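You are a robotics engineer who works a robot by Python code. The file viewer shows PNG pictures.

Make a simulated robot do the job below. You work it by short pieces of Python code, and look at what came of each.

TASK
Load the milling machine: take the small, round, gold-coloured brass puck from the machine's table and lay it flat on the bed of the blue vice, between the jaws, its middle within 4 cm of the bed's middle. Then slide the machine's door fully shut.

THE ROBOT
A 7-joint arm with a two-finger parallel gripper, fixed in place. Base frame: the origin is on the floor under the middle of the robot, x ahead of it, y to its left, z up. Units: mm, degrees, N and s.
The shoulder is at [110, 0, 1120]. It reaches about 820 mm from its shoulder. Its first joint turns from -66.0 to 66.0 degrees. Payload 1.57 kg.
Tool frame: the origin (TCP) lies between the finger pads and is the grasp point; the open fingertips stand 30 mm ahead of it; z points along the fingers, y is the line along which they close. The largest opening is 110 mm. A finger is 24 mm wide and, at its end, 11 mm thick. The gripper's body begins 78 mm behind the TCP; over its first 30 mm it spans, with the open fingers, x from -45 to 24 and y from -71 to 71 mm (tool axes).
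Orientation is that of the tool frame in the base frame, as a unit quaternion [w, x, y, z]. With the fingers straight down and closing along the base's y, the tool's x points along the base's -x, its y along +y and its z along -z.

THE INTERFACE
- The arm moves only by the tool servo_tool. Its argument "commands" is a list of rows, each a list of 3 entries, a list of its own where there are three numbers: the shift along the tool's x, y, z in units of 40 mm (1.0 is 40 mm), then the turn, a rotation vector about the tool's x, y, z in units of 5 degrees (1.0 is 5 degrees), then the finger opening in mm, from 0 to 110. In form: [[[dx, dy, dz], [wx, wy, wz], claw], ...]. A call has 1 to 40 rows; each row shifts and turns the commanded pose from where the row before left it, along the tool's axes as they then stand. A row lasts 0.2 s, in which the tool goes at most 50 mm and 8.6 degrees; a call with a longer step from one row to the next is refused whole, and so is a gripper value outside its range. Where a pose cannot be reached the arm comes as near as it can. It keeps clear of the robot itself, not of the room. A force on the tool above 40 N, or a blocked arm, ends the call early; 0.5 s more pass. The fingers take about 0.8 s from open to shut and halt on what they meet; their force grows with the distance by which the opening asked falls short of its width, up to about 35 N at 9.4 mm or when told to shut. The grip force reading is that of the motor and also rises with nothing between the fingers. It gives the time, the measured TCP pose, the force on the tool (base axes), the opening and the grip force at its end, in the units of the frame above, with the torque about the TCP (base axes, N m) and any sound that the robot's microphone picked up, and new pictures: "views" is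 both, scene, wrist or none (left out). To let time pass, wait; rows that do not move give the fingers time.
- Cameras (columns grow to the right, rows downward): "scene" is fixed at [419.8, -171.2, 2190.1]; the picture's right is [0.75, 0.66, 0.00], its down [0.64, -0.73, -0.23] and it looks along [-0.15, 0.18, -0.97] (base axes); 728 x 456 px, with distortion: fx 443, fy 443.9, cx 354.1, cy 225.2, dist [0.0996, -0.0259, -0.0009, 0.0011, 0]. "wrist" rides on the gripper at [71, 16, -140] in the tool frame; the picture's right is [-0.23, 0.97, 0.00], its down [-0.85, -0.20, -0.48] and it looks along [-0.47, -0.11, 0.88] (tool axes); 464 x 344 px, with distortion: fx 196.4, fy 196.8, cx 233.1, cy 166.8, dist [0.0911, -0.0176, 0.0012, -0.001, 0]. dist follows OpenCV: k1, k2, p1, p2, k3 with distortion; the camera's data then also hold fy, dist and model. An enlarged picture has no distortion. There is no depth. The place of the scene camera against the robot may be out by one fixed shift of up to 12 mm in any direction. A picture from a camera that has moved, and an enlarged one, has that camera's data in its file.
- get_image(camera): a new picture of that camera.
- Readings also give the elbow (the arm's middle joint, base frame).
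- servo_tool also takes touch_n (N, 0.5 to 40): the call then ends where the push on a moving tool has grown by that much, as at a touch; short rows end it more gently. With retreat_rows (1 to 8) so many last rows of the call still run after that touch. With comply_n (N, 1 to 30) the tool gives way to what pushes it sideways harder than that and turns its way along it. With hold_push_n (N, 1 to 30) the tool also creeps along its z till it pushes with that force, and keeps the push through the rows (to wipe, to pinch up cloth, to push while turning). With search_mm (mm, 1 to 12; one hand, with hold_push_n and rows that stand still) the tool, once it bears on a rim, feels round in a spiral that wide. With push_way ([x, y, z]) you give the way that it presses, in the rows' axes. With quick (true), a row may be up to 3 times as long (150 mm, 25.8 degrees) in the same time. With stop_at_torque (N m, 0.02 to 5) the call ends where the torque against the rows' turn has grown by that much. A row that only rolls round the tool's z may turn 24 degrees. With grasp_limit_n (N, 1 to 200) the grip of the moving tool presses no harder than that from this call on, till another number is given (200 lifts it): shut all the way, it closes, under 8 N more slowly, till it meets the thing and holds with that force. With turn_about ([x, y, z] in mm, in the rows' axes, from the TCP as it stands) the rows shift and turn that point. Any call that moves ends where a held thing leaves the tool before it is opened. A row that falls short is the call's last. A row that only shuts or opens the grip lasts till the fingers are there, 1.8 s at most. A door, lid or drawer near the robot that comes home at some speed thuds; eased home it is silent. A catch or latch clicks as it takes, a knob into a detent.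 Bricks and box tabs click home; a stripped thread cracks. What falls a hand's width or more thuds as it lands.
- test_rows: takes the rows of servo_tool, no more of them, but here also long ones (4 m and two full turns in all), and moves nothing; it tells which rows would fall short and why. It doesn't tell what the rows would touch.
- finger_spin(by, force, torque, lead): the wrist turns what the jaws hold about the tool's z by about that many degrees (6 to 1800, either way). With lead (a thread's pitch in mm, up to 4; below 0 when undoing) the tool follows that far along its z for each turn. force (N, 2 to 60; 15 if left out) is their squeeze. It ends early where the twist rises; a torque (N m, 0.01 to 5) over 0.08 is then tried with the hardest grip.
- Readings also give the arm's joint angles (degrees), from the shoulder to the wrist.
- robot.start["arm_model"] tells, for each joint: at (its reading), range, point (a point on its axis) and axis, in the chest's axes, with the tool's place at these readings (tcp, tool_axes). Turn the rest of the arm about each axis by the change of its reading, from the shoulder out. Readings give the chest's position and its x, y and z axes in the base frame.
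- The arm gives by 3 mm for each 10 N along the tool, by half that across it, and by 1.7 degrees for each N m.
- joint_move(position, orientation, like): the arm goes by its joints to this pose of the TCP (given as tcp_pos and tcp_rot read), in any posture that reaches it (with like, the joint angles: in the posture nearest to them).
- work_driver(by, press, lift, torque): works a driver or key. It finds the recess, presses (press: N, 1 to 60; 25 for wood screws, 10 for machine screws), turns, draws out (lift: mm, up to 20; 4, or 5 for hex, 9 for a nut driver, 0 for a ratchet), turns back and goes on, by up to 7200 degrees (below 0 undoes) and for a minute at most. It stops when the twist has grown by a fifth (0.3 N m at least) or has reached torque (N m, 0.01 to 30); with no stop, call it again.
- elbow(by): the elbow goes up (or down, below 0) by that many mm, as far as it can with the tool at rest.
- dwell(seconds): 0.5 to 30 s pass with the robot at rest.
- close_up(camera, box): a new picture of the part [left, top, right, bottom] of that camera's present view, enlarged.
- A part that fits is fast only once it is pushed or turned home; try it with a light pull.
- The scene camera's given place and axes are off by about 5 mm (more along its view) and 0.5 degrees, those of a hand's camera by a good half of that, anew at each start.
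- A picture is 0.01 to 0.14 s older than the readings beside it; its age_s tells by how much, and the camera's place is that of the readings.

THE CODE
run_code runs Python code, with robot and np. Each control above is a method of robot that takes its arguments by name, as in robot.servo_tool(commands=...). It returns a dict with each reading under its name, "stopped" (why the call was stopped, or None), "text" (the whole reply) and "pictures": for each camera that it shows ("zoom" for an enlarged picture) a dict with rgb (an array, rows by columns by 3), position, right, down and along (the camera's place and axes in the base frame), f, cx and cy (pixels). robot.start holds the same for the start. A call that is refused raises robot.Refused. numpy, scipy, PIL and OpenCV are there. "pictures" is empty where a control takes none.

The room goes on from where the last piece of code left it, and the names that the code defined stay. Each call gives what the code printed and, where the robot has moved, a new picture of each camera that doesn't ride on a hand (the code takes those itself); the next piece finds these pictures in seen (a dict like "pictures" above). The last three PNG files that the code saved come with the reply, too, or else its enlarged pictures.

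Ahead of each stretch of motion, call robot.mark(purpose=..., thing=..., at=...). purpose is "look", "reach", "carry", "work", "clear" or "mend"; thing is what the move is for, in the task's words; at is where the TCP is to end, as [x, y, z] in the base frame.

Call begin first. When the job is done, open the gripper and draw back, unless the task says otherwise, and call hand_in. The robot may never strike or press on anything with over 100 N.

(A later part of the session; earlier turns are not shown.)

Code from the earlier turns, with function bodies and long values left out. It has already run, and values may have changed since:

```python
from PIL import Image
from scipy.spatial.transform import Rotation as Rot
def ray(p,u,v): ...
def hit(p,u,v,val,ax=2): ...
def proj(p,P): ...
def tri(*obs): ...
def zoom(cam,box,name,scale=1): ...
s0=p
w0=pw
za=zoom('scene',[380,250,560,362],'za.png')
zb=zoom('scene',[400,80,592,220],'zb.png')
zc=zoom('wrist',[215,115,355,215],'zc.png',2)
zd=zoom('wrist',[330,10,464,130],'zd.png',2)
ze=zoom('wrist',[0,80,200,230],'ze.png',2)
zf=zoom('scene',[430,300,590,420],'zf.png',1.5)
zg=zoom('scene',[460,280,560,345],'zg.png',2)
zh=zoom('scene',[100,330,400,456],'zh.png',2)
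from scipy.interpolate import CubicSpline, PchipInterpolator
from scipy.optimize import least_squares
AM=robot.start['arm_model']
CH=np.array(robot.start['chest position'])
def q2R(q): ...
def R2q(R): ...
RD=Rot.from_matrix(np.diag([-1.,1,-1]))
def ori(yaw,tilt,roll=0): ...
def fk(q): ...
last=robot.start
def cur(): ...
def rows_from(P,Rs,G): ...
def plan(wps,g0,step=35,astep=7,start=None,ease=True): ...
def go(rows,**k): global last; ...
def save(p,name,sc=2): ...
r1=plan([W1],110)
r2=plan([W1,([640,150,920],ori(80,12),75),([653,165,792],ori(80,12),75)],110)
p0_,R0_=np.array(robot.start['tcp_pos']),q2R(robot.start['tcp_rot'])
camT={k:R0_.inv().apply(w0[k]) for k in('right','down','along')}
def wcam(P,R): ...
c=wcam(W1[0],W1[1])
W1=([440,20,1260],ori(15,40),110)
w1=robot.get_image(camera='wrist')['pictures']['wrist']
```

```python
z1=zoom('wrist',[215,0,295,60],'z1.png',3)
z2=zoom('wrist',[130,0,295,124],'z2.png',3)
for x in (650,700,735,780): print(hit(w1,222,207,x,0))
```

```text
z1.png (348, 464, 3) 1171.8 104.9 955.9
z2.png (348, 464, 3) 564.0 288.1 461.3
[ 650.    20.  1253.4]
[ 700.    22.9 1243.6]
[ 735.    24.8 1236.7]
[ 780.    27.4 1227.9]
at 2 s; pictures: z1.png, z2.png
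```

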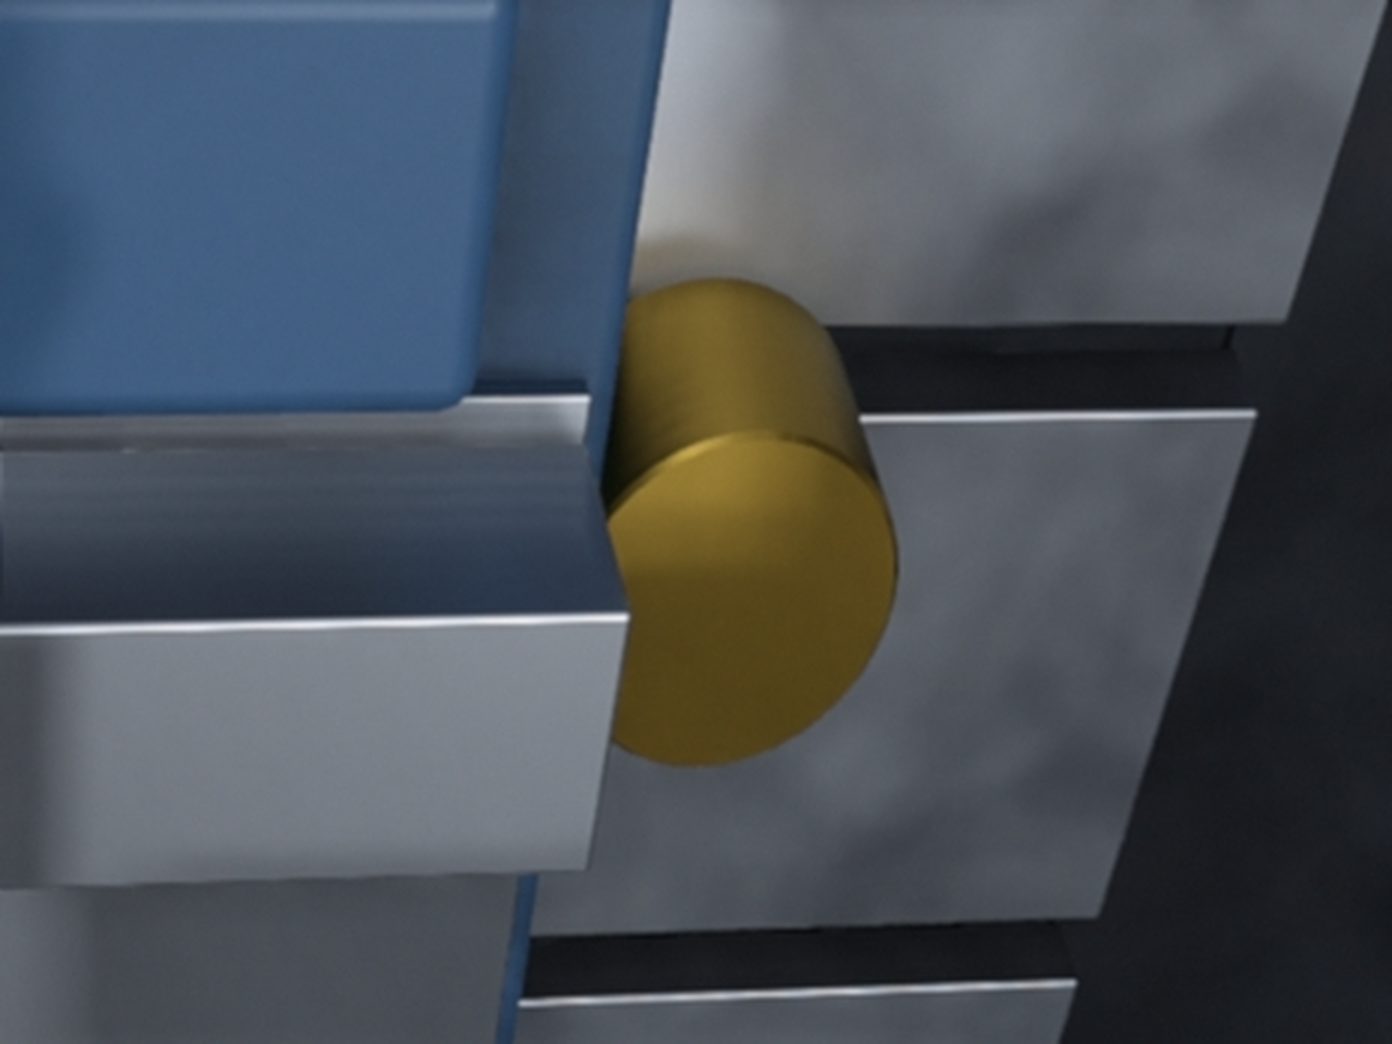

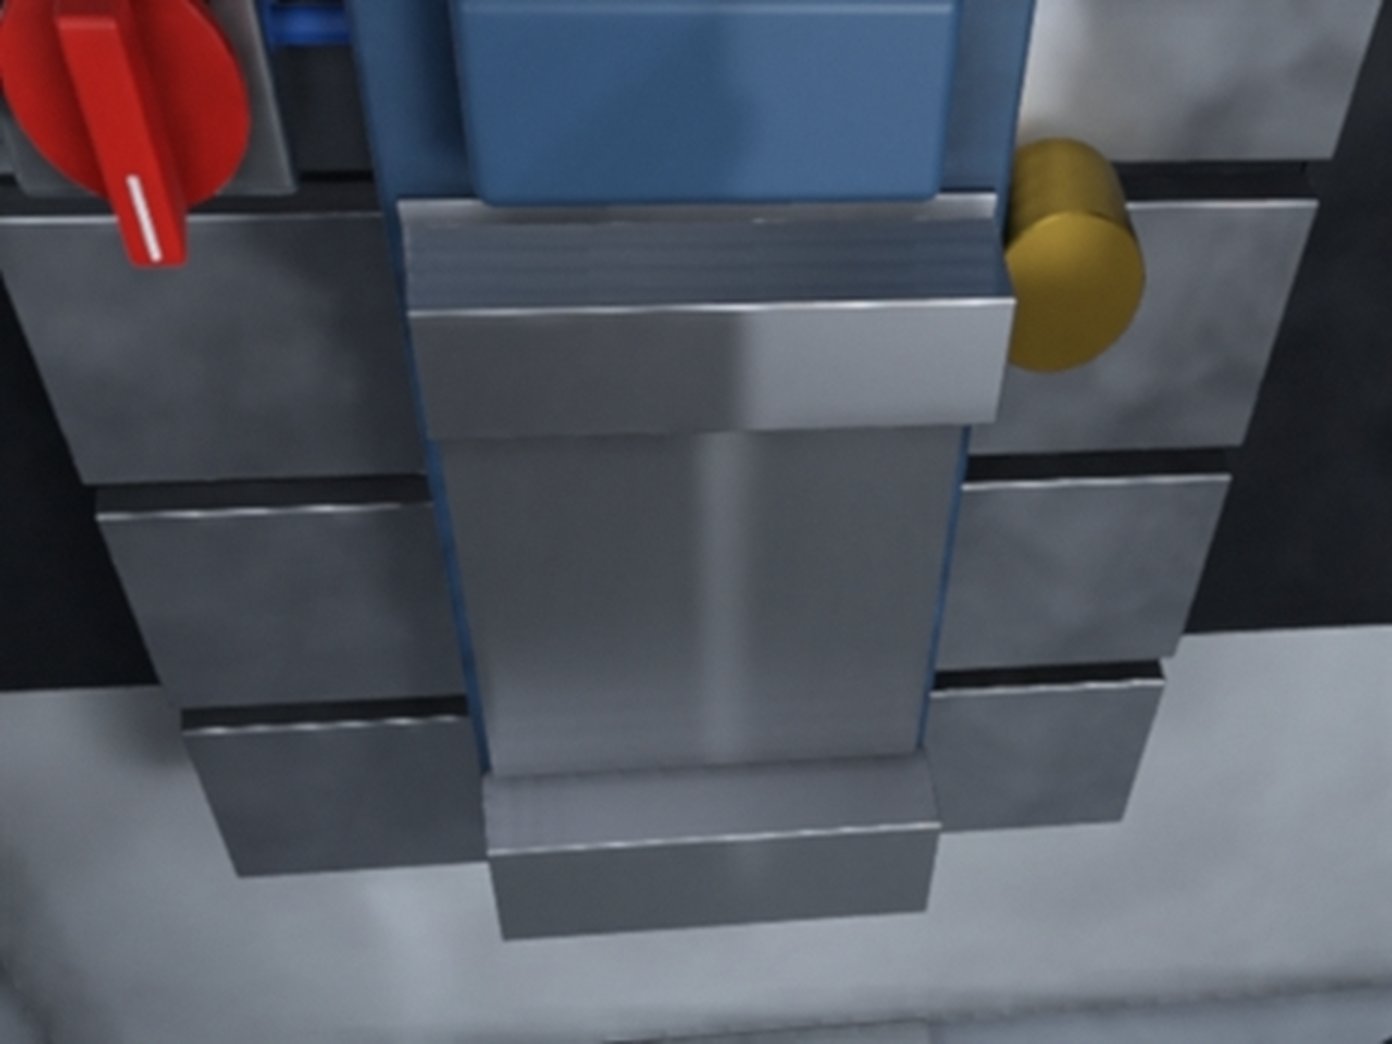

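```python
def S(p,u,v,s): return (p,(u+.5)/s-.5,(v+.5)/s-.5)
print('jaw far +y',tri(S(z1,587,868,3),S(zg,333,384,2)),tri(S(z1,587,868,3),S(zc,640,432,2)))
print('jaw near +y',tri(S(z1,629,615,3),S(zc,608,379,2)))
print('jaw far -y',tri(S(z2,433,439,3),S(zf,190,292,1.5)),tri(S(z2,433,439,3),S(zc,370,485,2)))
print('jaw near -y',tri(S(z2,409,313,3),S(zc,362,427,2)))
print('slot2 near +y',tri(S(z1,1099,917,3),S(zg,850,250,2)))
print('slot2 far +y',tri(S(z1,1076,981,3),S(zg,898,290,2)))
print('slot2 near -y',tri(S(z2,84,484,3),S(zf,135,577,1.5)),tri(S(z2,84,484,3),S(zc,178,548,2)))
print('slot2 far -y',tri(S(z2,98,516,3),S(zf,155,595,1.5)),tri(S(z2,98,516,3),S(zc,183,563,2)))
print('farjaw top near -y',tri(S(z2,488,852,3),S(zf,453,540,1.5)))
print('farjaw top far -y',tri(S(z2,503,939,3),S(zf,540,613,1.5)))
print('farjaw base -y',tri(S(z2,483,777,3),S(zf,434,530,1.5)))
```

```text
jaw far +y (array([645.1, 130.7, 873.8]), [4.8, 4.8]) (array([587.3, 102.5, 945.3]), [11.1, 11.1])
jaw near +y (array([ 339.1,    2.5, 1268.6]), [15.3, 15.3])
jaw far -y (array([644.7, -32.7, 873.9]), [2.7, 2.7]) (array([633.3, -31. , 884.2]), [3.8, 3.8])
jaw near -y (array([591.4, -30.8, 891.9]), [3.8, 3.8])
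slot2 near +y (array([727.8, 252. , 785.2]), [6.5, 6.5])
slot2 far +y (array([741.3, 252.1, 784.5]), [6.4, 6.4])
slot2 near -y (array([ 726.5, -155.3,  786.9]), [0.9, 0.9]) (array([ 708.1, -150. ,  805.3]), [3.4, 3.4])
slot2 far -y (array([ 740. , -155.2,  785.9]), [1.0, 1.0]) (array([ 718.9, -149. ,  807. ]), [3.4, 3.4])
farjaw top near -y (array([811.5, -38.6, 880.3]), [3.8, 3.8])
farjaw top far -y (array([862.5, -38.1, 881.2]), [3.1, 3.1])
farjaw base -y (array([812.5, -37.9, 843.5]), [3.3, 3.3])
at 2 s; pictures: none, as the robot has not moved
```

```python
print(w1['position'],z1['position'],z2['position'],w1['along'].round(4).tolist(),z1['along'].round(4).tolist())
print(w0['position'],zc['position'])
s1=seen['scene']
zs1=zoom('scene',[360,215,470,315],'zs1.png',2)
zw1=zoom('wrist',[150,105,330,215],'zw1.png',3)
P,R=cur()
for sy in(-1,1):
    for sx in(-1,1):
        X=P+R.apply([sx*12,sy*55,30]); print(sy,sx,X,proj(zs1,X)*2,proj(zw1,X)*3)
```

```text
[ 294.7   -0.  1323.1] [ 294.7   -0.  1323.1] [ 294.7   -0.  1323.1] [0.9177, 0.1327, -0.3745] [0.9177, 0.1327, -0.3745]
[ 210.1  -69.8 1479.7] [ 210.1  -69.8 1479.7]
zs1.png (453, 728, 3) 2019.6 88.3 46.2
zw1.png (348, 464, 3) 515.6 214.4 191.4
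-1 -1 [ 480.8  -23.5 1247.1] [797.  752.4] [250.7 614.1]
-1 1 [ 463.   -28.3 1231.6] [716.  722.2] [181.5 444.7]
1 -1 [ 452.5   82.8 1247. ] [989.1 332.3] [1124.8  432.4]
1 1 [ 434.7   78.  1231.6] [906.6 310.1] [1107.3  239.7]
at 2 s; pictures: zs1.png, zw1.png
```

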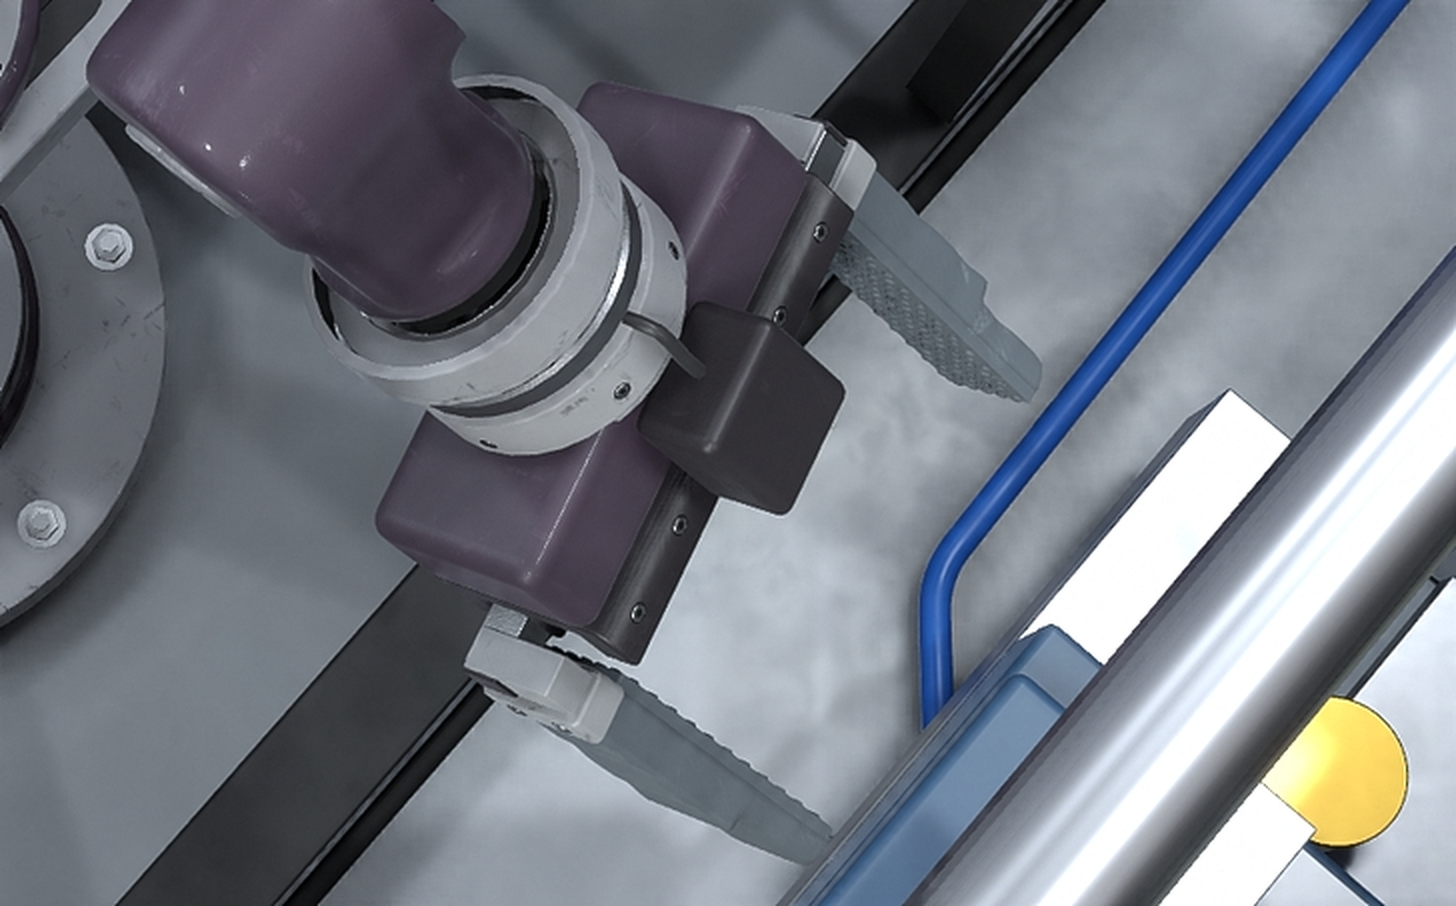

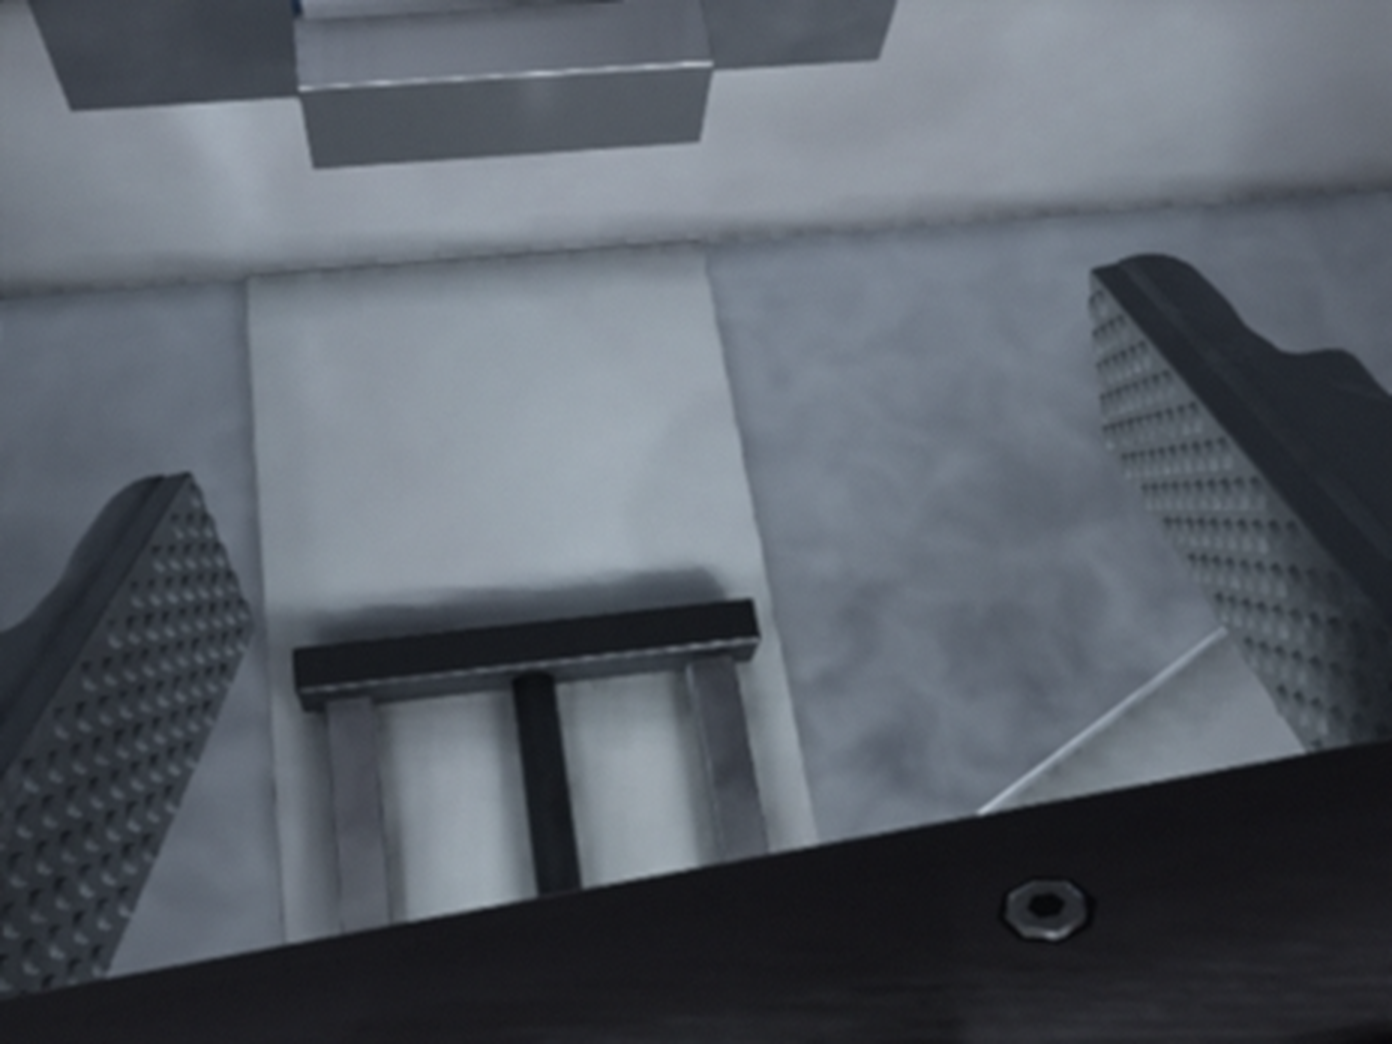

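```python
def kind(p): return 's' if p['position'][2]>2100 else 'w'
CAL=np.zeros(12)
def fix(p,cal=None):
    cal=CAL if cal is None else cal
    c=cal[:6] if kind(p)=='s' else cal[6:12]
    M=np.array([p['right'],p['down'],p['along']]).T
    M2=M@Rot.from_rotvec(np.radians(c[3:])).as_matrix()
    q={k:v for k,v in p.items()}
    q['position']=p['position']+M@c[:3]; q['right'],q['down'],q['along']=M2.T
    return q
OBS={
'jawF+':[S(z1,587,868,3),S(zg,333,384,2)],
'jawF-':[S(z2,433,439,3),S(zf,190,292,1.5),S(zc,370,485,2)],
'jawN-':[S(z2,409,313,3),S(zc,362,427,2)],
's2n+':[S(z1,1099,917,3),S(zg,850,250,2)],
's2f+':[S(z1,1076,981,3),S(zg,898,290,2)],
's1f+':[S(z1,1256,411,3),(za,470,118)],
's2n-':[S(z2,84,484,3),S(zf,135,577,1.5),S(zc,178,548,2)],
's2f-':[S(z2,98,516,3),S(zf,155,595,1.5),S(zc,183,563,2)],
'fjN-':[S(z2,488,852,3),S(zf,453,540,1.5)],
'fjF-':[S(z2,503,939,3),S(zf,540,613,1.5)],
'fjB-':[S(z2,483,777,3),S(zf,434,530,1.5)],
'tn-':[(za,33,430),S(zc,110,289,2)],
'tn+':[(za,372,34),S(zc,836,134,2)],
'bedN-':[S(z2,398,202,3),S(zc,350,386,2)],
}
P1,R1=cur()
CTRL=[(P1+R1.apply([-9,55,30]),S(zs1,1025,402,2)),(P1+R1.apply([-9,-55,30]),S(zs1,833,832,2)),
      (P1+R1.apply([0,-55,30]),S(zw1,221,547,3)),(P1+R1.apply([0,55,30]),S(zw1,1097,358,3))]
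def Lpt(obs,cal):
    A=np.zeros((3,3));b=np.zeros(3);rs=[]
    for p,u,v in obs:
        o,d=ray(fix(p,cal),u,v);M=np.eye(3)-np.outer(d,d);A+=M;b+=M@o;rs.append((o,M))
    X=np.linalg.solve(A,b); return X,np.concatenate([M@(X-o) for o,M in rs])
FLAT=[['s2n+','s2f+','s1f+','s2n-','s2f-','tn-','tn+'],['jawF+','jawF-','jawN-','fjN-','fjF-']]
def res(cal):
    out=[cal/np.array([9,9,10,.5,.5,.5,2.5,2.5,3,.3,.3,.3])]; X={}
    for k,o in OBS.items():
        X[k],r=Lpt(o,cal); out.append(r/0.8)
    for F in FLAT:
        zz=np.array([X[k][2] for k in F]); out.append((zz-zz.mean())/2.5)
    for Xc,(p,u,v) in CTRL:
        o,d=ray(fix(p,cal),u,v); out.append(((Xc-o)-d*((Xc-o)@d))/1.5)
    return np.concatenate(out)
def BA():
    global CAL
    s=least_squares(res,CAL,loss='soft_l1'); CAL=s.x; print(CAL.round(2).tolist(),s.cost)
    for k,o in OBS.items():
        X,r=Lpt(o,CAL); print(k,X,np.abs(r).max().round(1))
BA()
def T(*obs): X,r=Lpt(obs,CAL); return X,float(np.abs(r).max().round(1))
def H(o,val,ax=2): return hit(fix(o[0]),o[1],o[2],val,ax)
def circ(pts):
    pts=np.array(pts)[:,:2]; A=np.c_[2*pts,np.ones(len(pts))]; s=np.linalg.lstsq(A,(pts**2).sum(1),rcond=None)[0]
    return s[:2],round(float(np.sqrt(s[2]+s[:2]@s[:2])),1)
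topw=[S(z1,u,v,3) for u,v in[(610,520),(700,448),(770,434),(850,465),(897,560),(860,680),(780,748),(695,767),(615,742)]]
tops=[S(zg,u,v,2) for u,v in[(360,178),(430,205),(475,300),(440,380),(365,408),(330,402)]]
for zz in (815,825,835,845): print(zz,circ([H(o,zz) for o in topw]),circ([H(o,zz) for o in tops]))
```

```text
[-4.02, -6.68, 3.95, 0.53, -0.41, -0.67, -0.35, -0.93, -8.96, 0.01, 0.34, 0.07] 9.95343997610257
jawF+ [616.4 129.6 902.2] 0.0
jawF- [616.9 -27.7 902.7] 0.9
jawN- [580.2 -27.6 904.2] 0.2
s2n+ [695.9 248.1 815.3] 0.1
s2f+ [709.1 248.4 814.3] 0.0
s1f+ [611.4 246.7 816. ] 0.0
s2n- [ 697.6 -144.6  816.1] 0.5
s2f- [ 710.8 -144.3  814.6] 0.4
fjN- [780.8 -31.4 903. ] 0.5
fjF- [830.8 -30.5 902.9] 0.4
fjB- [780.9 -30.7 868.6] 0.2
tn- [ 515.4 -145.9  815.4] 0.7
tn+ [516.4 248.5 812.6] 0.0
bedN- [575.1 -27.8 870.1] 0.1
815 (array([641.1, 172.4]), 26.0) (array([622.4, 169.4]), 24.9)
825 (array([634.2, 169. ]), 25.5) (array([620.9, 166.9]), 24.7)
835 (array([627.2, 165.5]), 25.0) (array([619.4, 164.4]), 24.5)
845 (array([620.3, 162.1]), 24.4) (array([617.8, 162. ]), 24.3)
at 2 s; pictures: none, as the robot has not moved
```

```python
print('door foot outer',T(S(zs1,907,86,2),S(zd,235,447,2)))
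print('door foot inner',T(S(zs1,951,121,2),S(zd,235,478,2)))
print('blue corner',T((zb,207,388),S(zd,403,345,2)))
print('handle lower joint',T((zb,200,312),S(zd,755,310,2)))
print('handle lower foot',T((zb,233,377),S(zd,585,470,2)))
print('pillar',T(S(zh,988,457,2),S(ze,738,213,2)),T(S(zh,1065,519,2),S(ze,778,288,2)))
for zz in (1250,1300,1350,1400,1450): print(zz,H((s0,492,370),zz),H((s0,577,263),zz),H((za,567,315),zz),H(S(zf,505,482,1.5),zz))
RG=ori(-90,10)
W2=([612,168,975],RG,80)
r2=plan([W2],110); print(len(r2),robot.test_rows(commands=r2)['text'])
for P,R in zip(plan.P,plan.R): print(P,wcam(P,R)['position'],P+R.apply([0,0,-237]))
```

```text
door foot outer (array([366.3, 246.5, 844.2]), 0.9)
door foot inner (array([384.7, 250.7, 835. ]), 0.2)
blue corner (array([340.1, 337. , 824.6]), 0.9)
handle lower joint (array([ 306.3,  295. , 1066.6]), 0.4)
handle lower foot (array([ 360.1,  287.2, 1020.1]), 0.4)
pillar (array([ 349.4, -321.7,  844.3]), 2.1) (array([ 407.6, -315.4,  845.5]), 0.9)
1250 [ 651.8  -32.5 1250. ] [ 650.2  254.3 1250. ] [ 645.7   69.3 1250. ] [ 682.7  -41.6 1250. ]
1300 [ 639.   -39.8 1300. ] [ 637.5  231.8 1300. ] [ 633.2   56.6 1300. ] [ 668.3  -48.4 1300. ]
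1350 [ 626.2  -47.  1350. ] [ 624.8  209.3 1350. ] [ 620.7   43.9 1350. ] [ 653.9  -55.1 1350. ]
1400 [ 613.4  -54.2 1400. ] [ 612.1  186.7 1400. ] [ 608.3   31.3 1400. ] [ 639.4  -61.9 1400. ]
1450 [ 600.6  -61.5 1450. ] [ 599.4  164.2 1450. ] [ 595.8   18.6 1450. ] [ 625.   -68.7 1450. ]
18 every row is in reach
[ 439.1   22.3 1262.3] [ 293.4    1.3 1321.7] [ 291.9  -16.7 1443.9]
[ 442.9   25.5 1256.1] [ 297.1    9.6 1316.8] [ 296.2   -9.3 1438.9]
[ 450.4   31.8 1243.6] [ 305.    26.2 1307.2] [ 305.1    5.4 1429. ]
[ 461.1   40.9 1225.7] [ 317.9   49.8 1293.6] [ 319.1   26.1 1414.9]
[ 471.9   49.9 1207.9] [ 332.5   72.9 1280.4] [ 334.5   46.3 1401. ]
[ 482.6   59.  1190. ] [ 348.8   95.4 1267.2] [ 351.2   65.8 1387.2]
[ 493.3   68.  1172.2] [ 366.6  117.1 1254.2] [ 369.2   84.4 1373.4]
[ 504.1   77.1 1154.3] [ 386.   137.8 1241.3] [ 388.2  102.1 1359.6]
[ 514.8   86.1 1136.5] [ 406.7  157.3 1228.3] [ 408.3  118.8 1345.7]
[ 525.5   95.1 1118.7] [ 428.6  175.6 1215.2] [ 429.3  134.3 1331.7]
[ 536.3  104.2 1100.8] [ 451.6  192.5 1202. ] [ 451.   148.5 1317.5]
[ 547.   113.2 1083. ] [ 475.6  207.8 1188.6] [ 473.4  161.3 1303. ]
[ 557.8  122.3 1065.1] [ 500.3  221.5 1174.9] [ 496.2  172.8 1288.3]
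[ 568.5  131.3 1047.3] [ 525.5  233.6 1160.8] [ 519.2  182.9 1273.3]
[ 579.2  140.4 1029.4] [ 551.1  244.  1146.4] [ 542.4  191.5 1257.9]
[ 590.   149.4 1011.6] [ 576.8  252.6 1131.5] [ 565.5  198.7 1242.1]
[600.7 158.5 993.7] [ 602.4  259.5 1116.2] [ 588.4  204.5 1225.9]
[608.2 164.8 981.2] [ 620.3  263.4 1105.1] [ 604.2  207.8 1214.3]
[612. 168. 975.] [ 629.1  265.  1099.5] [ 612.   209.2 1208.4]
at 2 s; pictures: scene
```

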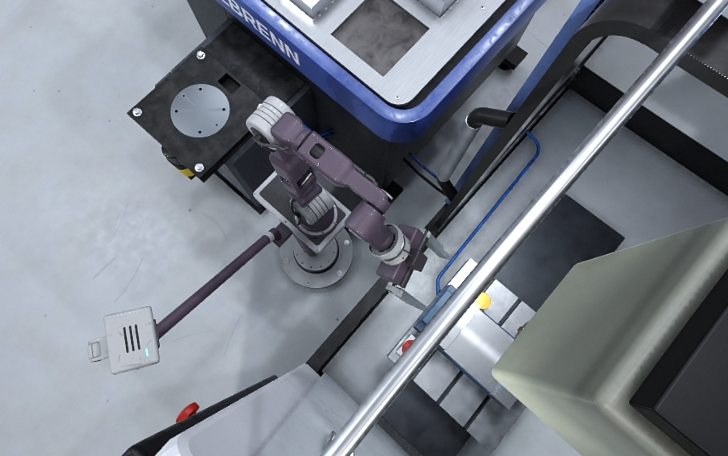

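```python
W2=([614,168,960],RG,80)
r=go(plan([W2],110))
w2=robot.get_image(camera='wrist')['pictures']['wrist']; save(w2,'w2.png',3)
z3=zoom('wrist',[140,50,340,200],'z3.png',3)
```

```text
time: 6.6
tcp_pos: [614.7, 168.4, 955.9]
tcp_rot: [0.062, 0.704, 0.705, -0.058]
wrist_force: [0.3, -0.1, -0.8]
moment: [-0.01, 0.01, 0.02]
width: 78.8
finger_force: 0.1
joint angles: [-12.6, 61.9, 35.8, 60.3, -41.3, 74.1, 138.4]
elbow: [405.1, 81.8, 1258.2]
joints allow a turn about the tool's z of: [60.0, -320.0]
chest position: [110.1, -0.4, 1119.7]
chest axes: [[1.0, 0.0, 0.0], [0.0, 1.0, 0.0], [0.0, 0.0, 1.0]]
z3.png (348, 464, 3) 466.2 216.2 269.5
at 7 s; pictures: scene, w2.png, z3.png
```

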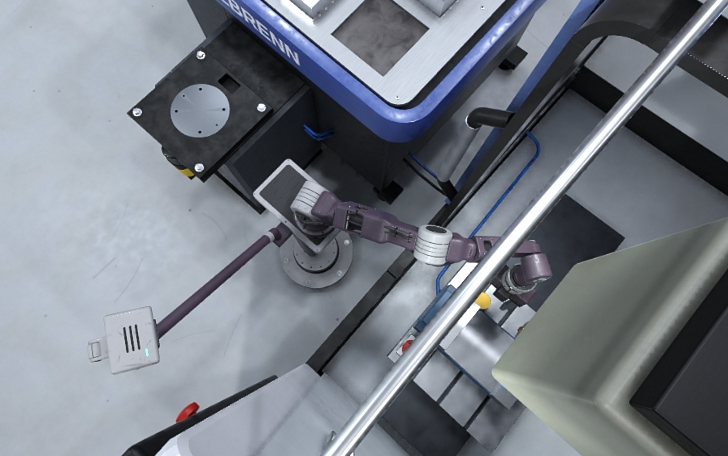

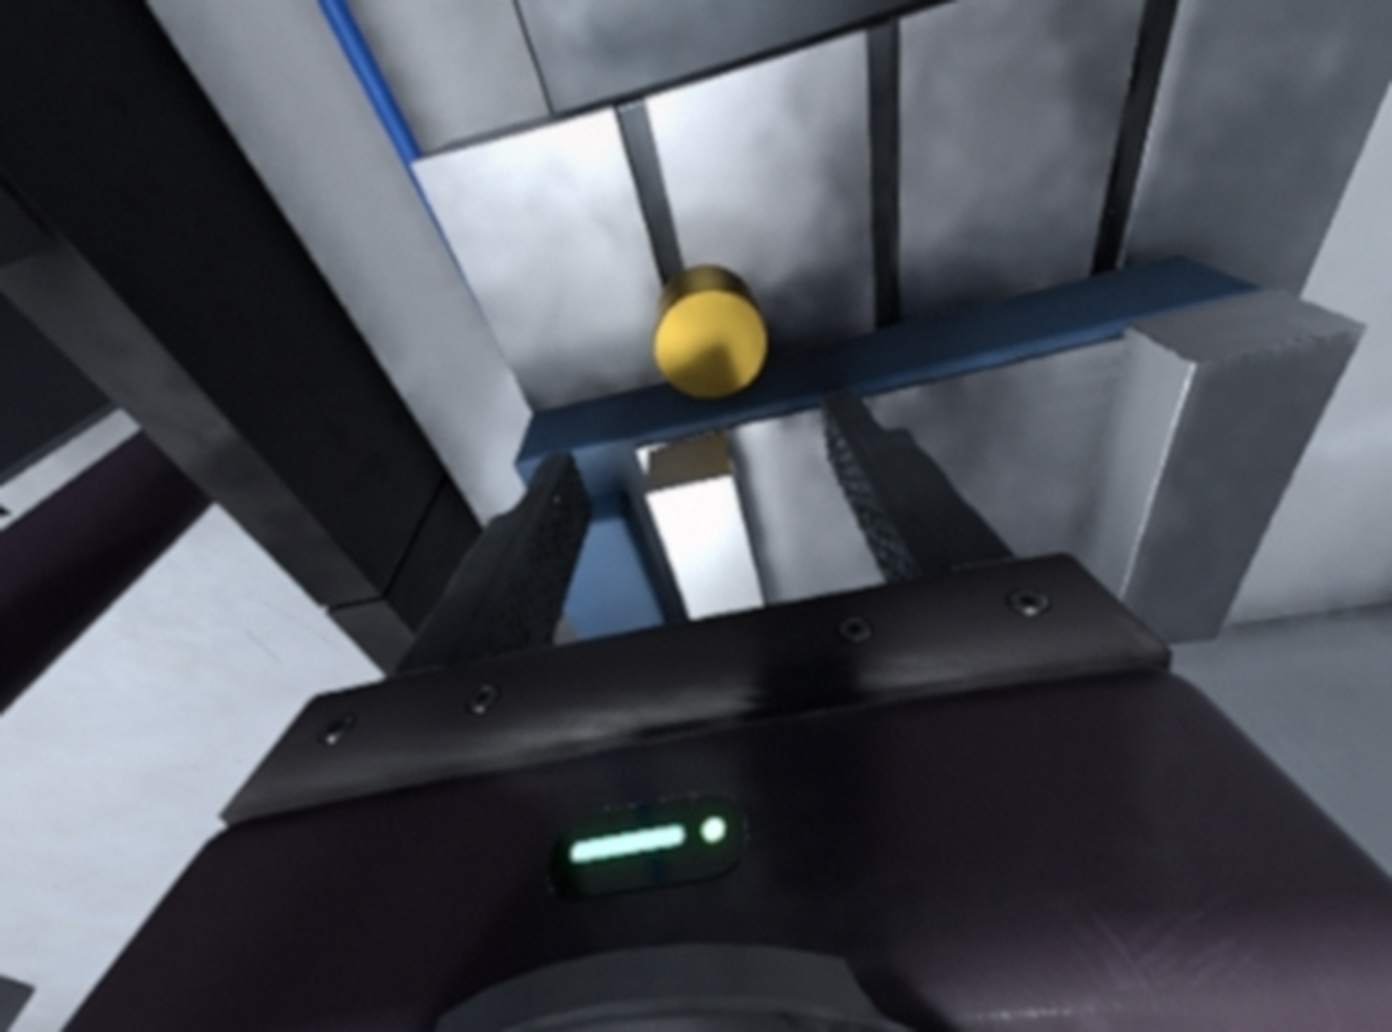

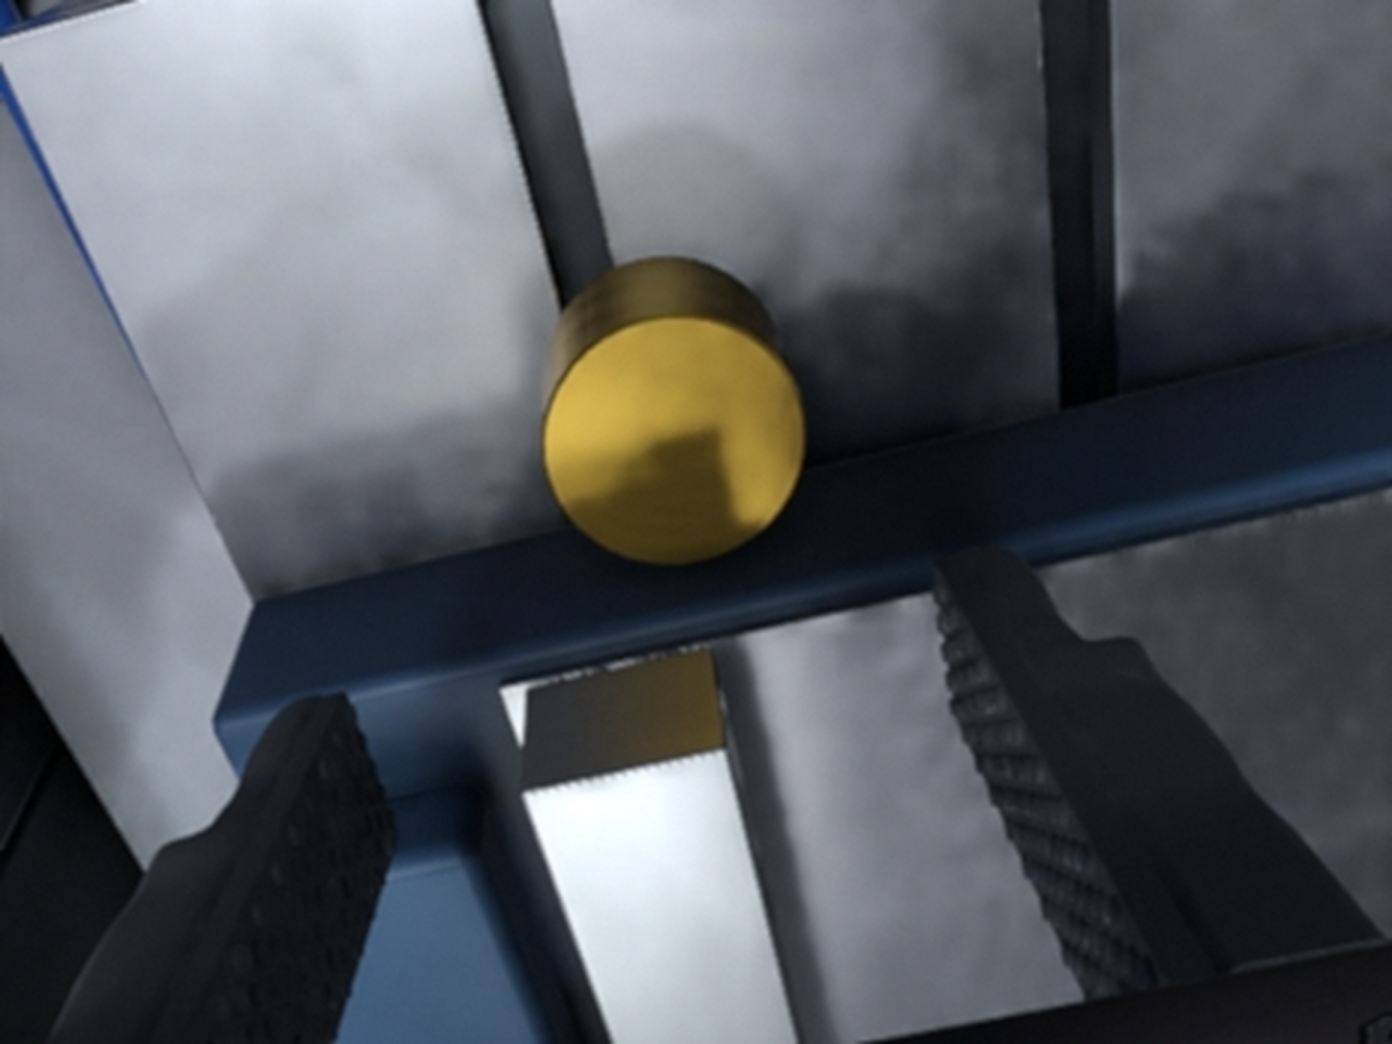

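```python
OBS['jawF+'].append(S(z3,725,750,3))
OBS['jawN+']=[S(z1,629,615,3),S(z3,523,793,3)]
OBS['bedN+']=[S(z1,588,396,3),S(z3,501,687,3)]
OBS['tn+'].append(S(w2,414,162,3))
OBS['s1f+'].append(S(w2,646,98,3))
OBS['s1n+']=[S(z1,1285,322,3),S(w2,614,107,3)]
OBS['s2n+'].append(S(w2,866,31,3))
OBS['s2f+'].append(S(w2,901,19,3))
OBS['fjB+']=[S(z2,924,750,3),S(w2,1126,326,3)]
OBS['fjN+']=[S(z2,940,824,3),S(w2,1193,363,3)]
OBS['fjF+']=[S(z2,926,910,3),S(w2,1365,325,3)]
FLAT[1]+=['jawN+','fjN+','fjF+']; FLAT[0].append('s1n+')
BA()
top3=[S(z3,u,v,3) for u,v in[(543,440),(580,358),(675,317),(765,350),(805,435),(770,525),(675,565),(580,528)]]
for zz in (835,840,845,850): print(zz,circ([H(o,zz) for o in topw]),circ([H(o,zz) for o in tops]),circ([H(o,zz) for o in top3]))
print('uncal',tri(*OBS['jawN+']),tri(*OBS['s1n+']),tri(*OBS['bedN+']))
for zz in (835,840,845,850): print(zz,circ([hit(*o,zz) for o in topw]),circ([hit(*o,zz) for o in top3]))
P,R=cur(); print(w2['position'],wcam(P,R)['position'])
```

```text
[-6.51, -13.49, -3.32, 0.18, -0.34, -0.5, -0.97, -1.12, -9.57, -0.04, 0.14, 0.06] 12.536660728179228
jawF+ [619.7 128.3 898.5] 0.2
jawF- [620.2 -30.3 898.1] 1.0
jawN- [583.4 -30.2 899.2] 0.3
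s2n+ [701.1 247.9 809.5] 0.3
s2f+ [714.1 248.  808.8] 0.3
s1f+ [616.6 247.7 808. ] 0.5
s2n- [ 702.  -149.   810.1] 0.5
s2f- [ 715.4 -148.7  808.7] 0.4
fjN- [786.  -34.6 898.6] 0.4
fjF- [836.6 -33.8 898.5] 0.5
fjB- [786.3 -33.9 863.5] 0.1
tn- [ 517.7 -149.8  810.1] 0.7
tn+ [519.5 248.  806.5] 0.5
bedN- [578.7 -30.5 863.9] 0.1
jawN+ [583.9 128.2 898.4] 0.1
bedN+ [578.8 128.4 863.4] 0.0
s1n+ [604.  248.  808.3] 0.0
fjB+ [785.7 133.3 862.2] 0.2
fjN+ [786.8 133.6 897.7] 0.0
fjF+ [836.7 134.2 898.2] 0.1
835 (array([627.5, 163. ]), 25.0) (array([622.7, 162.2]), 24.7) (array([620.9, 155.2]), 25.4)
840 (array([624. , 161.3]), 24.7) (array([621.9, 161. ]), 24.6) (array([621.1, 157.4]), 24.9)
845 (array([620.5, 159.7]), 24.4) (array([621.1, 159.8]), 24.5) (array([621.3, 159.7]), 24.4)
850 (array([617., 158.]), 24.2) (array([620.3, 158.6]), 24.4) (array([621.4, 161.9]), 24.0)
uncal (array([586.7, 127.8, 902.2]), [1.5, 1.5]) (array([604.8, 242.5, 818.3]), [0.3, 0.3]) (array([581.5, 127.8, 868.3]), [1.5, 1.5])
835 (array([634.3, 162.6]), 24.8) (array([620.2, 151.7]), 24.7)
840 (array([630.8, 160.9]), 24.5) (array([620.4, 154. ]), 24.3)
845 (array([627.4, 159.3]), 24.3) (array([620.6, 156.2]), 23.8)
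850 (array([623.9, 157.6]), 24.0) (array([620.8, 158.4]), 23.3)
[ 629.4  262.3 1084.9] [ 630.9  264.8 1080.9]
at 7 s; pictures: none, as the robot has not moved
```

```python
def pose_from_cam(p=None):
    p=p or robot.get_image(camera='wrist')['pictures']['wrist']
    M=np.array([p['right'],p['down'],p['along']]).T; Mt=np.array([camT['right'],camT['down'],camT['along']]).T
    R=Rot.from_matrix(M@Mt.T); return p['position']-R.apply(camT['position']),R
st=pose_from_cam(); print(st[0],np.round(R2q(st[1]),3).tolist(),np.round(R2q(RG),3).tolist(), pose_from_cam(w1)[0])
robot.mark(purpose='reach',thing='brass puck',at=[621,163,849])
rows=plan([([620,165,900],RG,80),([621,163,849],RG,80)],80,step=20,start=st)
print(len(rows))
r=go(rows)
w3=robot.get_image(camera='wrist')['pictures']['wrist']; save(w3,'w3.png',3); print(pose_from_cam(w3)[0])
```

```text
[613.1 165.7 960. ] [0.063, 0.705, 0.704, -0.058] [0.062, 0.704, 0.704, -0.062] [ 440.2   21.3 1263.4]
8
time: 8.6
tcp_pos: [621.9, 167.8, 846.6]
tcp_rot: [0.062, 0.704, 0.704, -0.063]
wrist_force: [-0.1, 0.6, 0.0]
moment: [0.02, 0.0, 0.02]
width: 78.8
finger_force: 0.1
joint angles: [-13.7, 74.1, 32.6, 58.4, -45.8, 64.5, 140.6]
elbow: [427.6, 89.2, 1190.4]
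joints allow a turn about the tool's z of: [60.0, -320.0]
chest position: [110.1, -0.4, 1119.7]
chest axes: [[1.0, 0.0, 0.0], [0.0, 1.0, 0.0], [0.0, 0.0, 1.0]]
[619.3 163.3 847.7]
at 9 s; pictures: scene, w3.png
```

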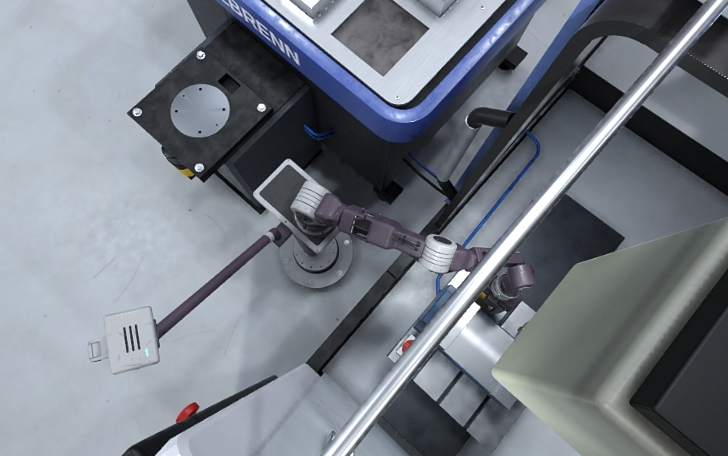

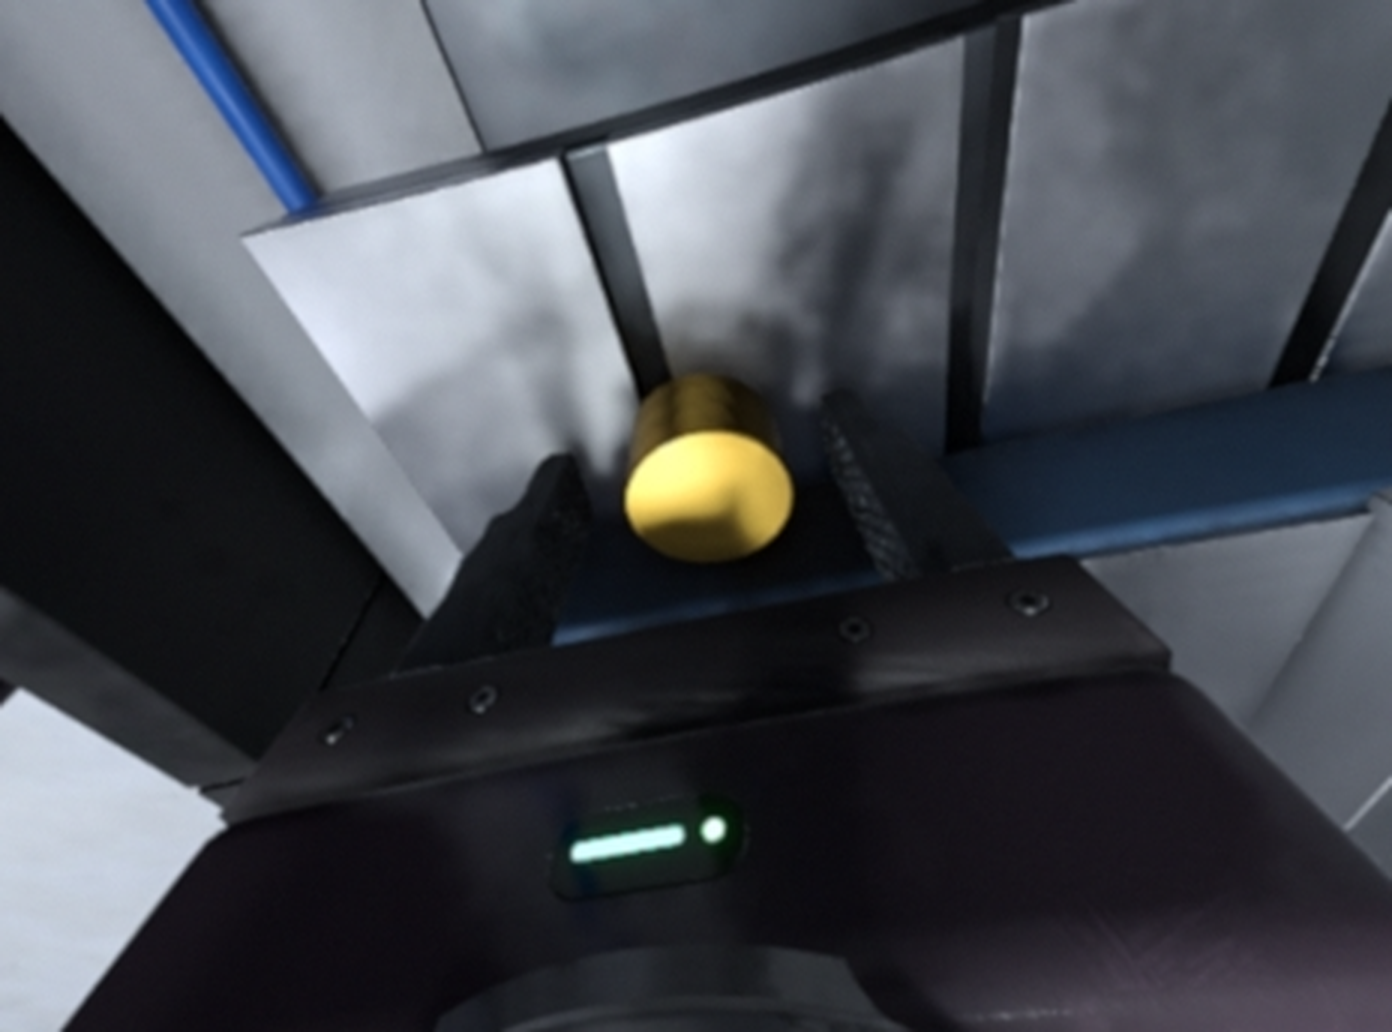

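```python
top4=[S(w3,u,v,3) for u,v in[(625,497),(650,453),(708,431),(770,450),(793,495),(770,541),(708,561),(648,541)]]
for zz in (840,845,850): print(zz,circ([H(o,zz) for o in top4]),circ([hit(*o,zz) for o in top4]))
print(T(S(w2,414,162,3),S(w3,242,237,3),S(zc,836,134,2)),T(S(z1,1099,917,3),S(w3,962,38,3)),tri(S(z1,1099,917,3),S(w3,962,38,3)))
P,R=pose_from_cam(w3)
print(R.inv().apply(np.r_[circ([H(o,845) for o in top4])[0],828]-P))
print(robot.get_image(camera='wrist')['pictures']['wrist']['position'],w3['position'])
print(fk(last['joint angles'])[0])
```

```text
840 (array([620.5, 157.3]), 25.0) (array([620.6, 156. ]), 23.8)
845 (array([621.1, 161.3]), 24.1) (array([621.2, 160. ]), 22.9)
850 (array([621.7, 165.3]), 23.2) (array([621.8, 164. ]), 22.0)
(array([519.2, 247.3, 807. ]), 0.6) (array([698.5, 247.4, 811.8]), 0.4) (array([693.1, 241.5, 823.6]), [2.9, 2.9])
[ 1.5  1.8 19.7]
[636.5 260.9 971.7] [636.5 260.9 971.7]
[622.1 167.4 846.4]
at 9 s; pictures: none, as the robot has not moved
```

```python
r=go([[[0,0,0],[0,0,0],0]])
st=pose_from_cam(); print(st[0]); PG=st[0].copy()
RP=ori(-25,10)
rows=plan([([621,165,915],RG,0),([630,158,955],ori(-83,10),0),([692,68,950],ori(-33,10),0),([702,50,916],RP,0)],0,step=22,astep=6,start=st)
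print(len(rows),robot.test_rows(commands=rows)['text']); print(plan.P)
w4=robot.get_image(camera='wrist')['pictures']['wrist']; save(w4,'w4.png',2)
```

```text
time: 9.9
tcp_pos: [622.1, 167.7, 846.8]
tcp_rot: [0.062, 0.704, 0.704, -0.063]
wrist_force: [0.5, 0.1, -0.3]
mean force: [0.23, 0.03, 0.09]
moment: [0.01, -0.03, -0.02]
width: 49.7
finger_force: 34.3
joint angles: [-13.7, 74.1, 32.6, 58.3, -45.8, 64.6, 140.5]
elbow: [427.6, 89.2, 1190.4]
joints allow a turn about the tool's z of: [60.0, -320.0]
chest position: [110.1, -0.4, 1119.7]
chest axes: [[1.0, 0.0, 0.0], [0.0, 1.0, 0.0], [0.0, 0.0, 1.0]]
[619.6 163.2 847.9]
18 every row is in reach
[[619.6 163.2 847.9]
 [619.6 163.7 855.2]
 [619.7 164.5 869.8]
 [620.2 164.9 890.4]
 [620.8 165.  910.8]
 [623.3 163.5 934.5]
 [628.8 159.1 954.1]
 [634.3 153.7 955. ]
 [640.7 146.1 954.9]
 [647.7 136.8 954.7]
 [655.2 126.2 954.3]
 [662.9 114.7 953.8]
 [670.6 102.8 953.2]
 [678.   91.  952.4]
 [685.   79.6 951.4]
 [691.3  69.2 950.2]
 [696.8  59.7 939.4]
 [700.3  53.2 923.7]
 [702.   50.  916. ]]
at 10 s; pictures: scene, w4.png
```

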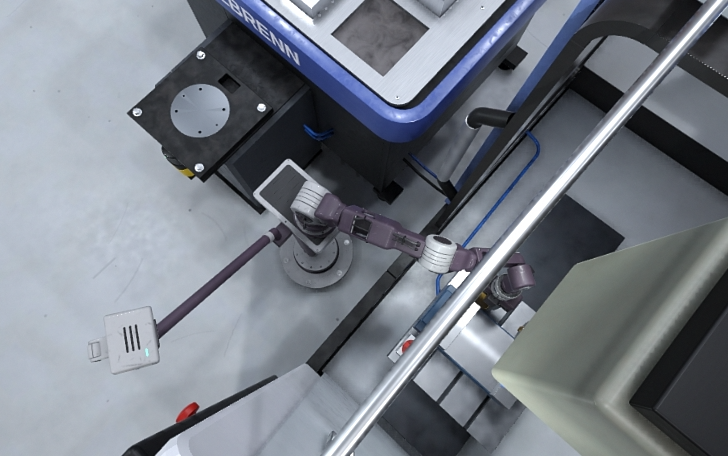

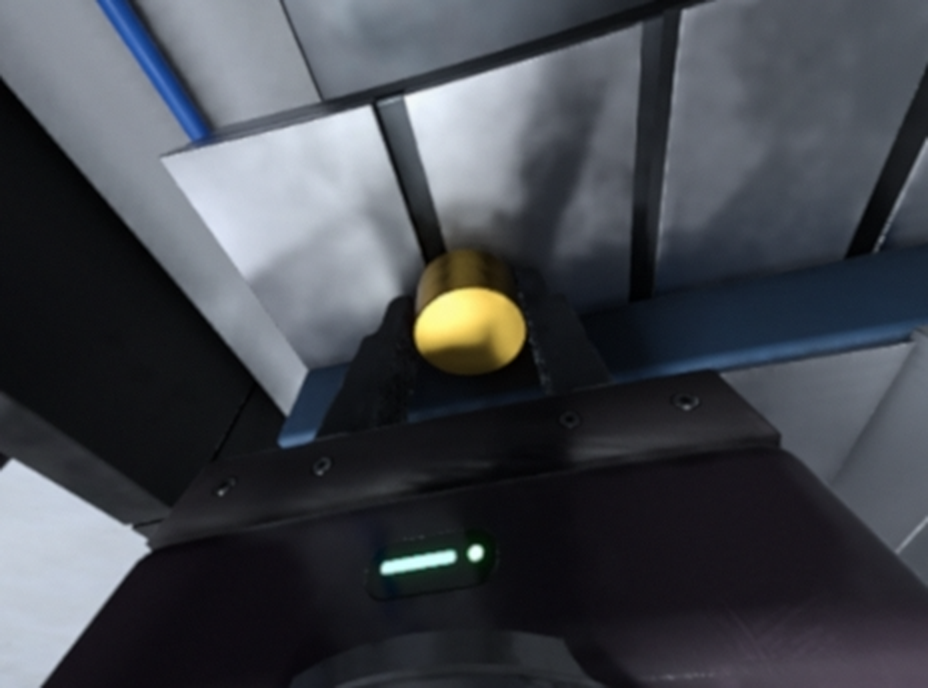

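```python
robot.mark(purpose='carry',thing='brass puck',at=[702,50,902])
rows=plan([([621,165,915],RG,0),([630,158,955],ori(-83,10),0),([692,68,948],ori(-33,10),0),([702,50,917],RP,0)],0,step=22,astep=6,start=st)
r=go(rows)
w5=robot.get_image(camera='wrist')['pictures']['wrist']; save(w5,'w5.png',3); print(pose_from_cam(w5)[0])
```

```text
time: 13.8
tcp_pos: [703.1, 51.2, 917.8]
tcp_rot: [0.084, 0.217, 0.972, -0.02]
wrist_force: [-0.8, 0.1, -5.3]
moment: [0.01, 0.04, 0.01]
width: 49.7
finger_force: 35.3
joint angles: [5.6, 71.2, 47.5, 55.9, -57.7, 65.1, 63.7]
elbow: [431.3, -11.9, 1210.5]
joints allow a turn about the tool's z of: [130.0, -240.0]
chest position: [110.2, -0.4, 1119.7]
chest axes: [[1.0, 0.0, -0.0001], [0.0, 1.0, 0.0], [0.0001, 0.0, 1.0]]
[704.6  50.6 919.2]
at 14 s; pictures: scene, w5.png
```

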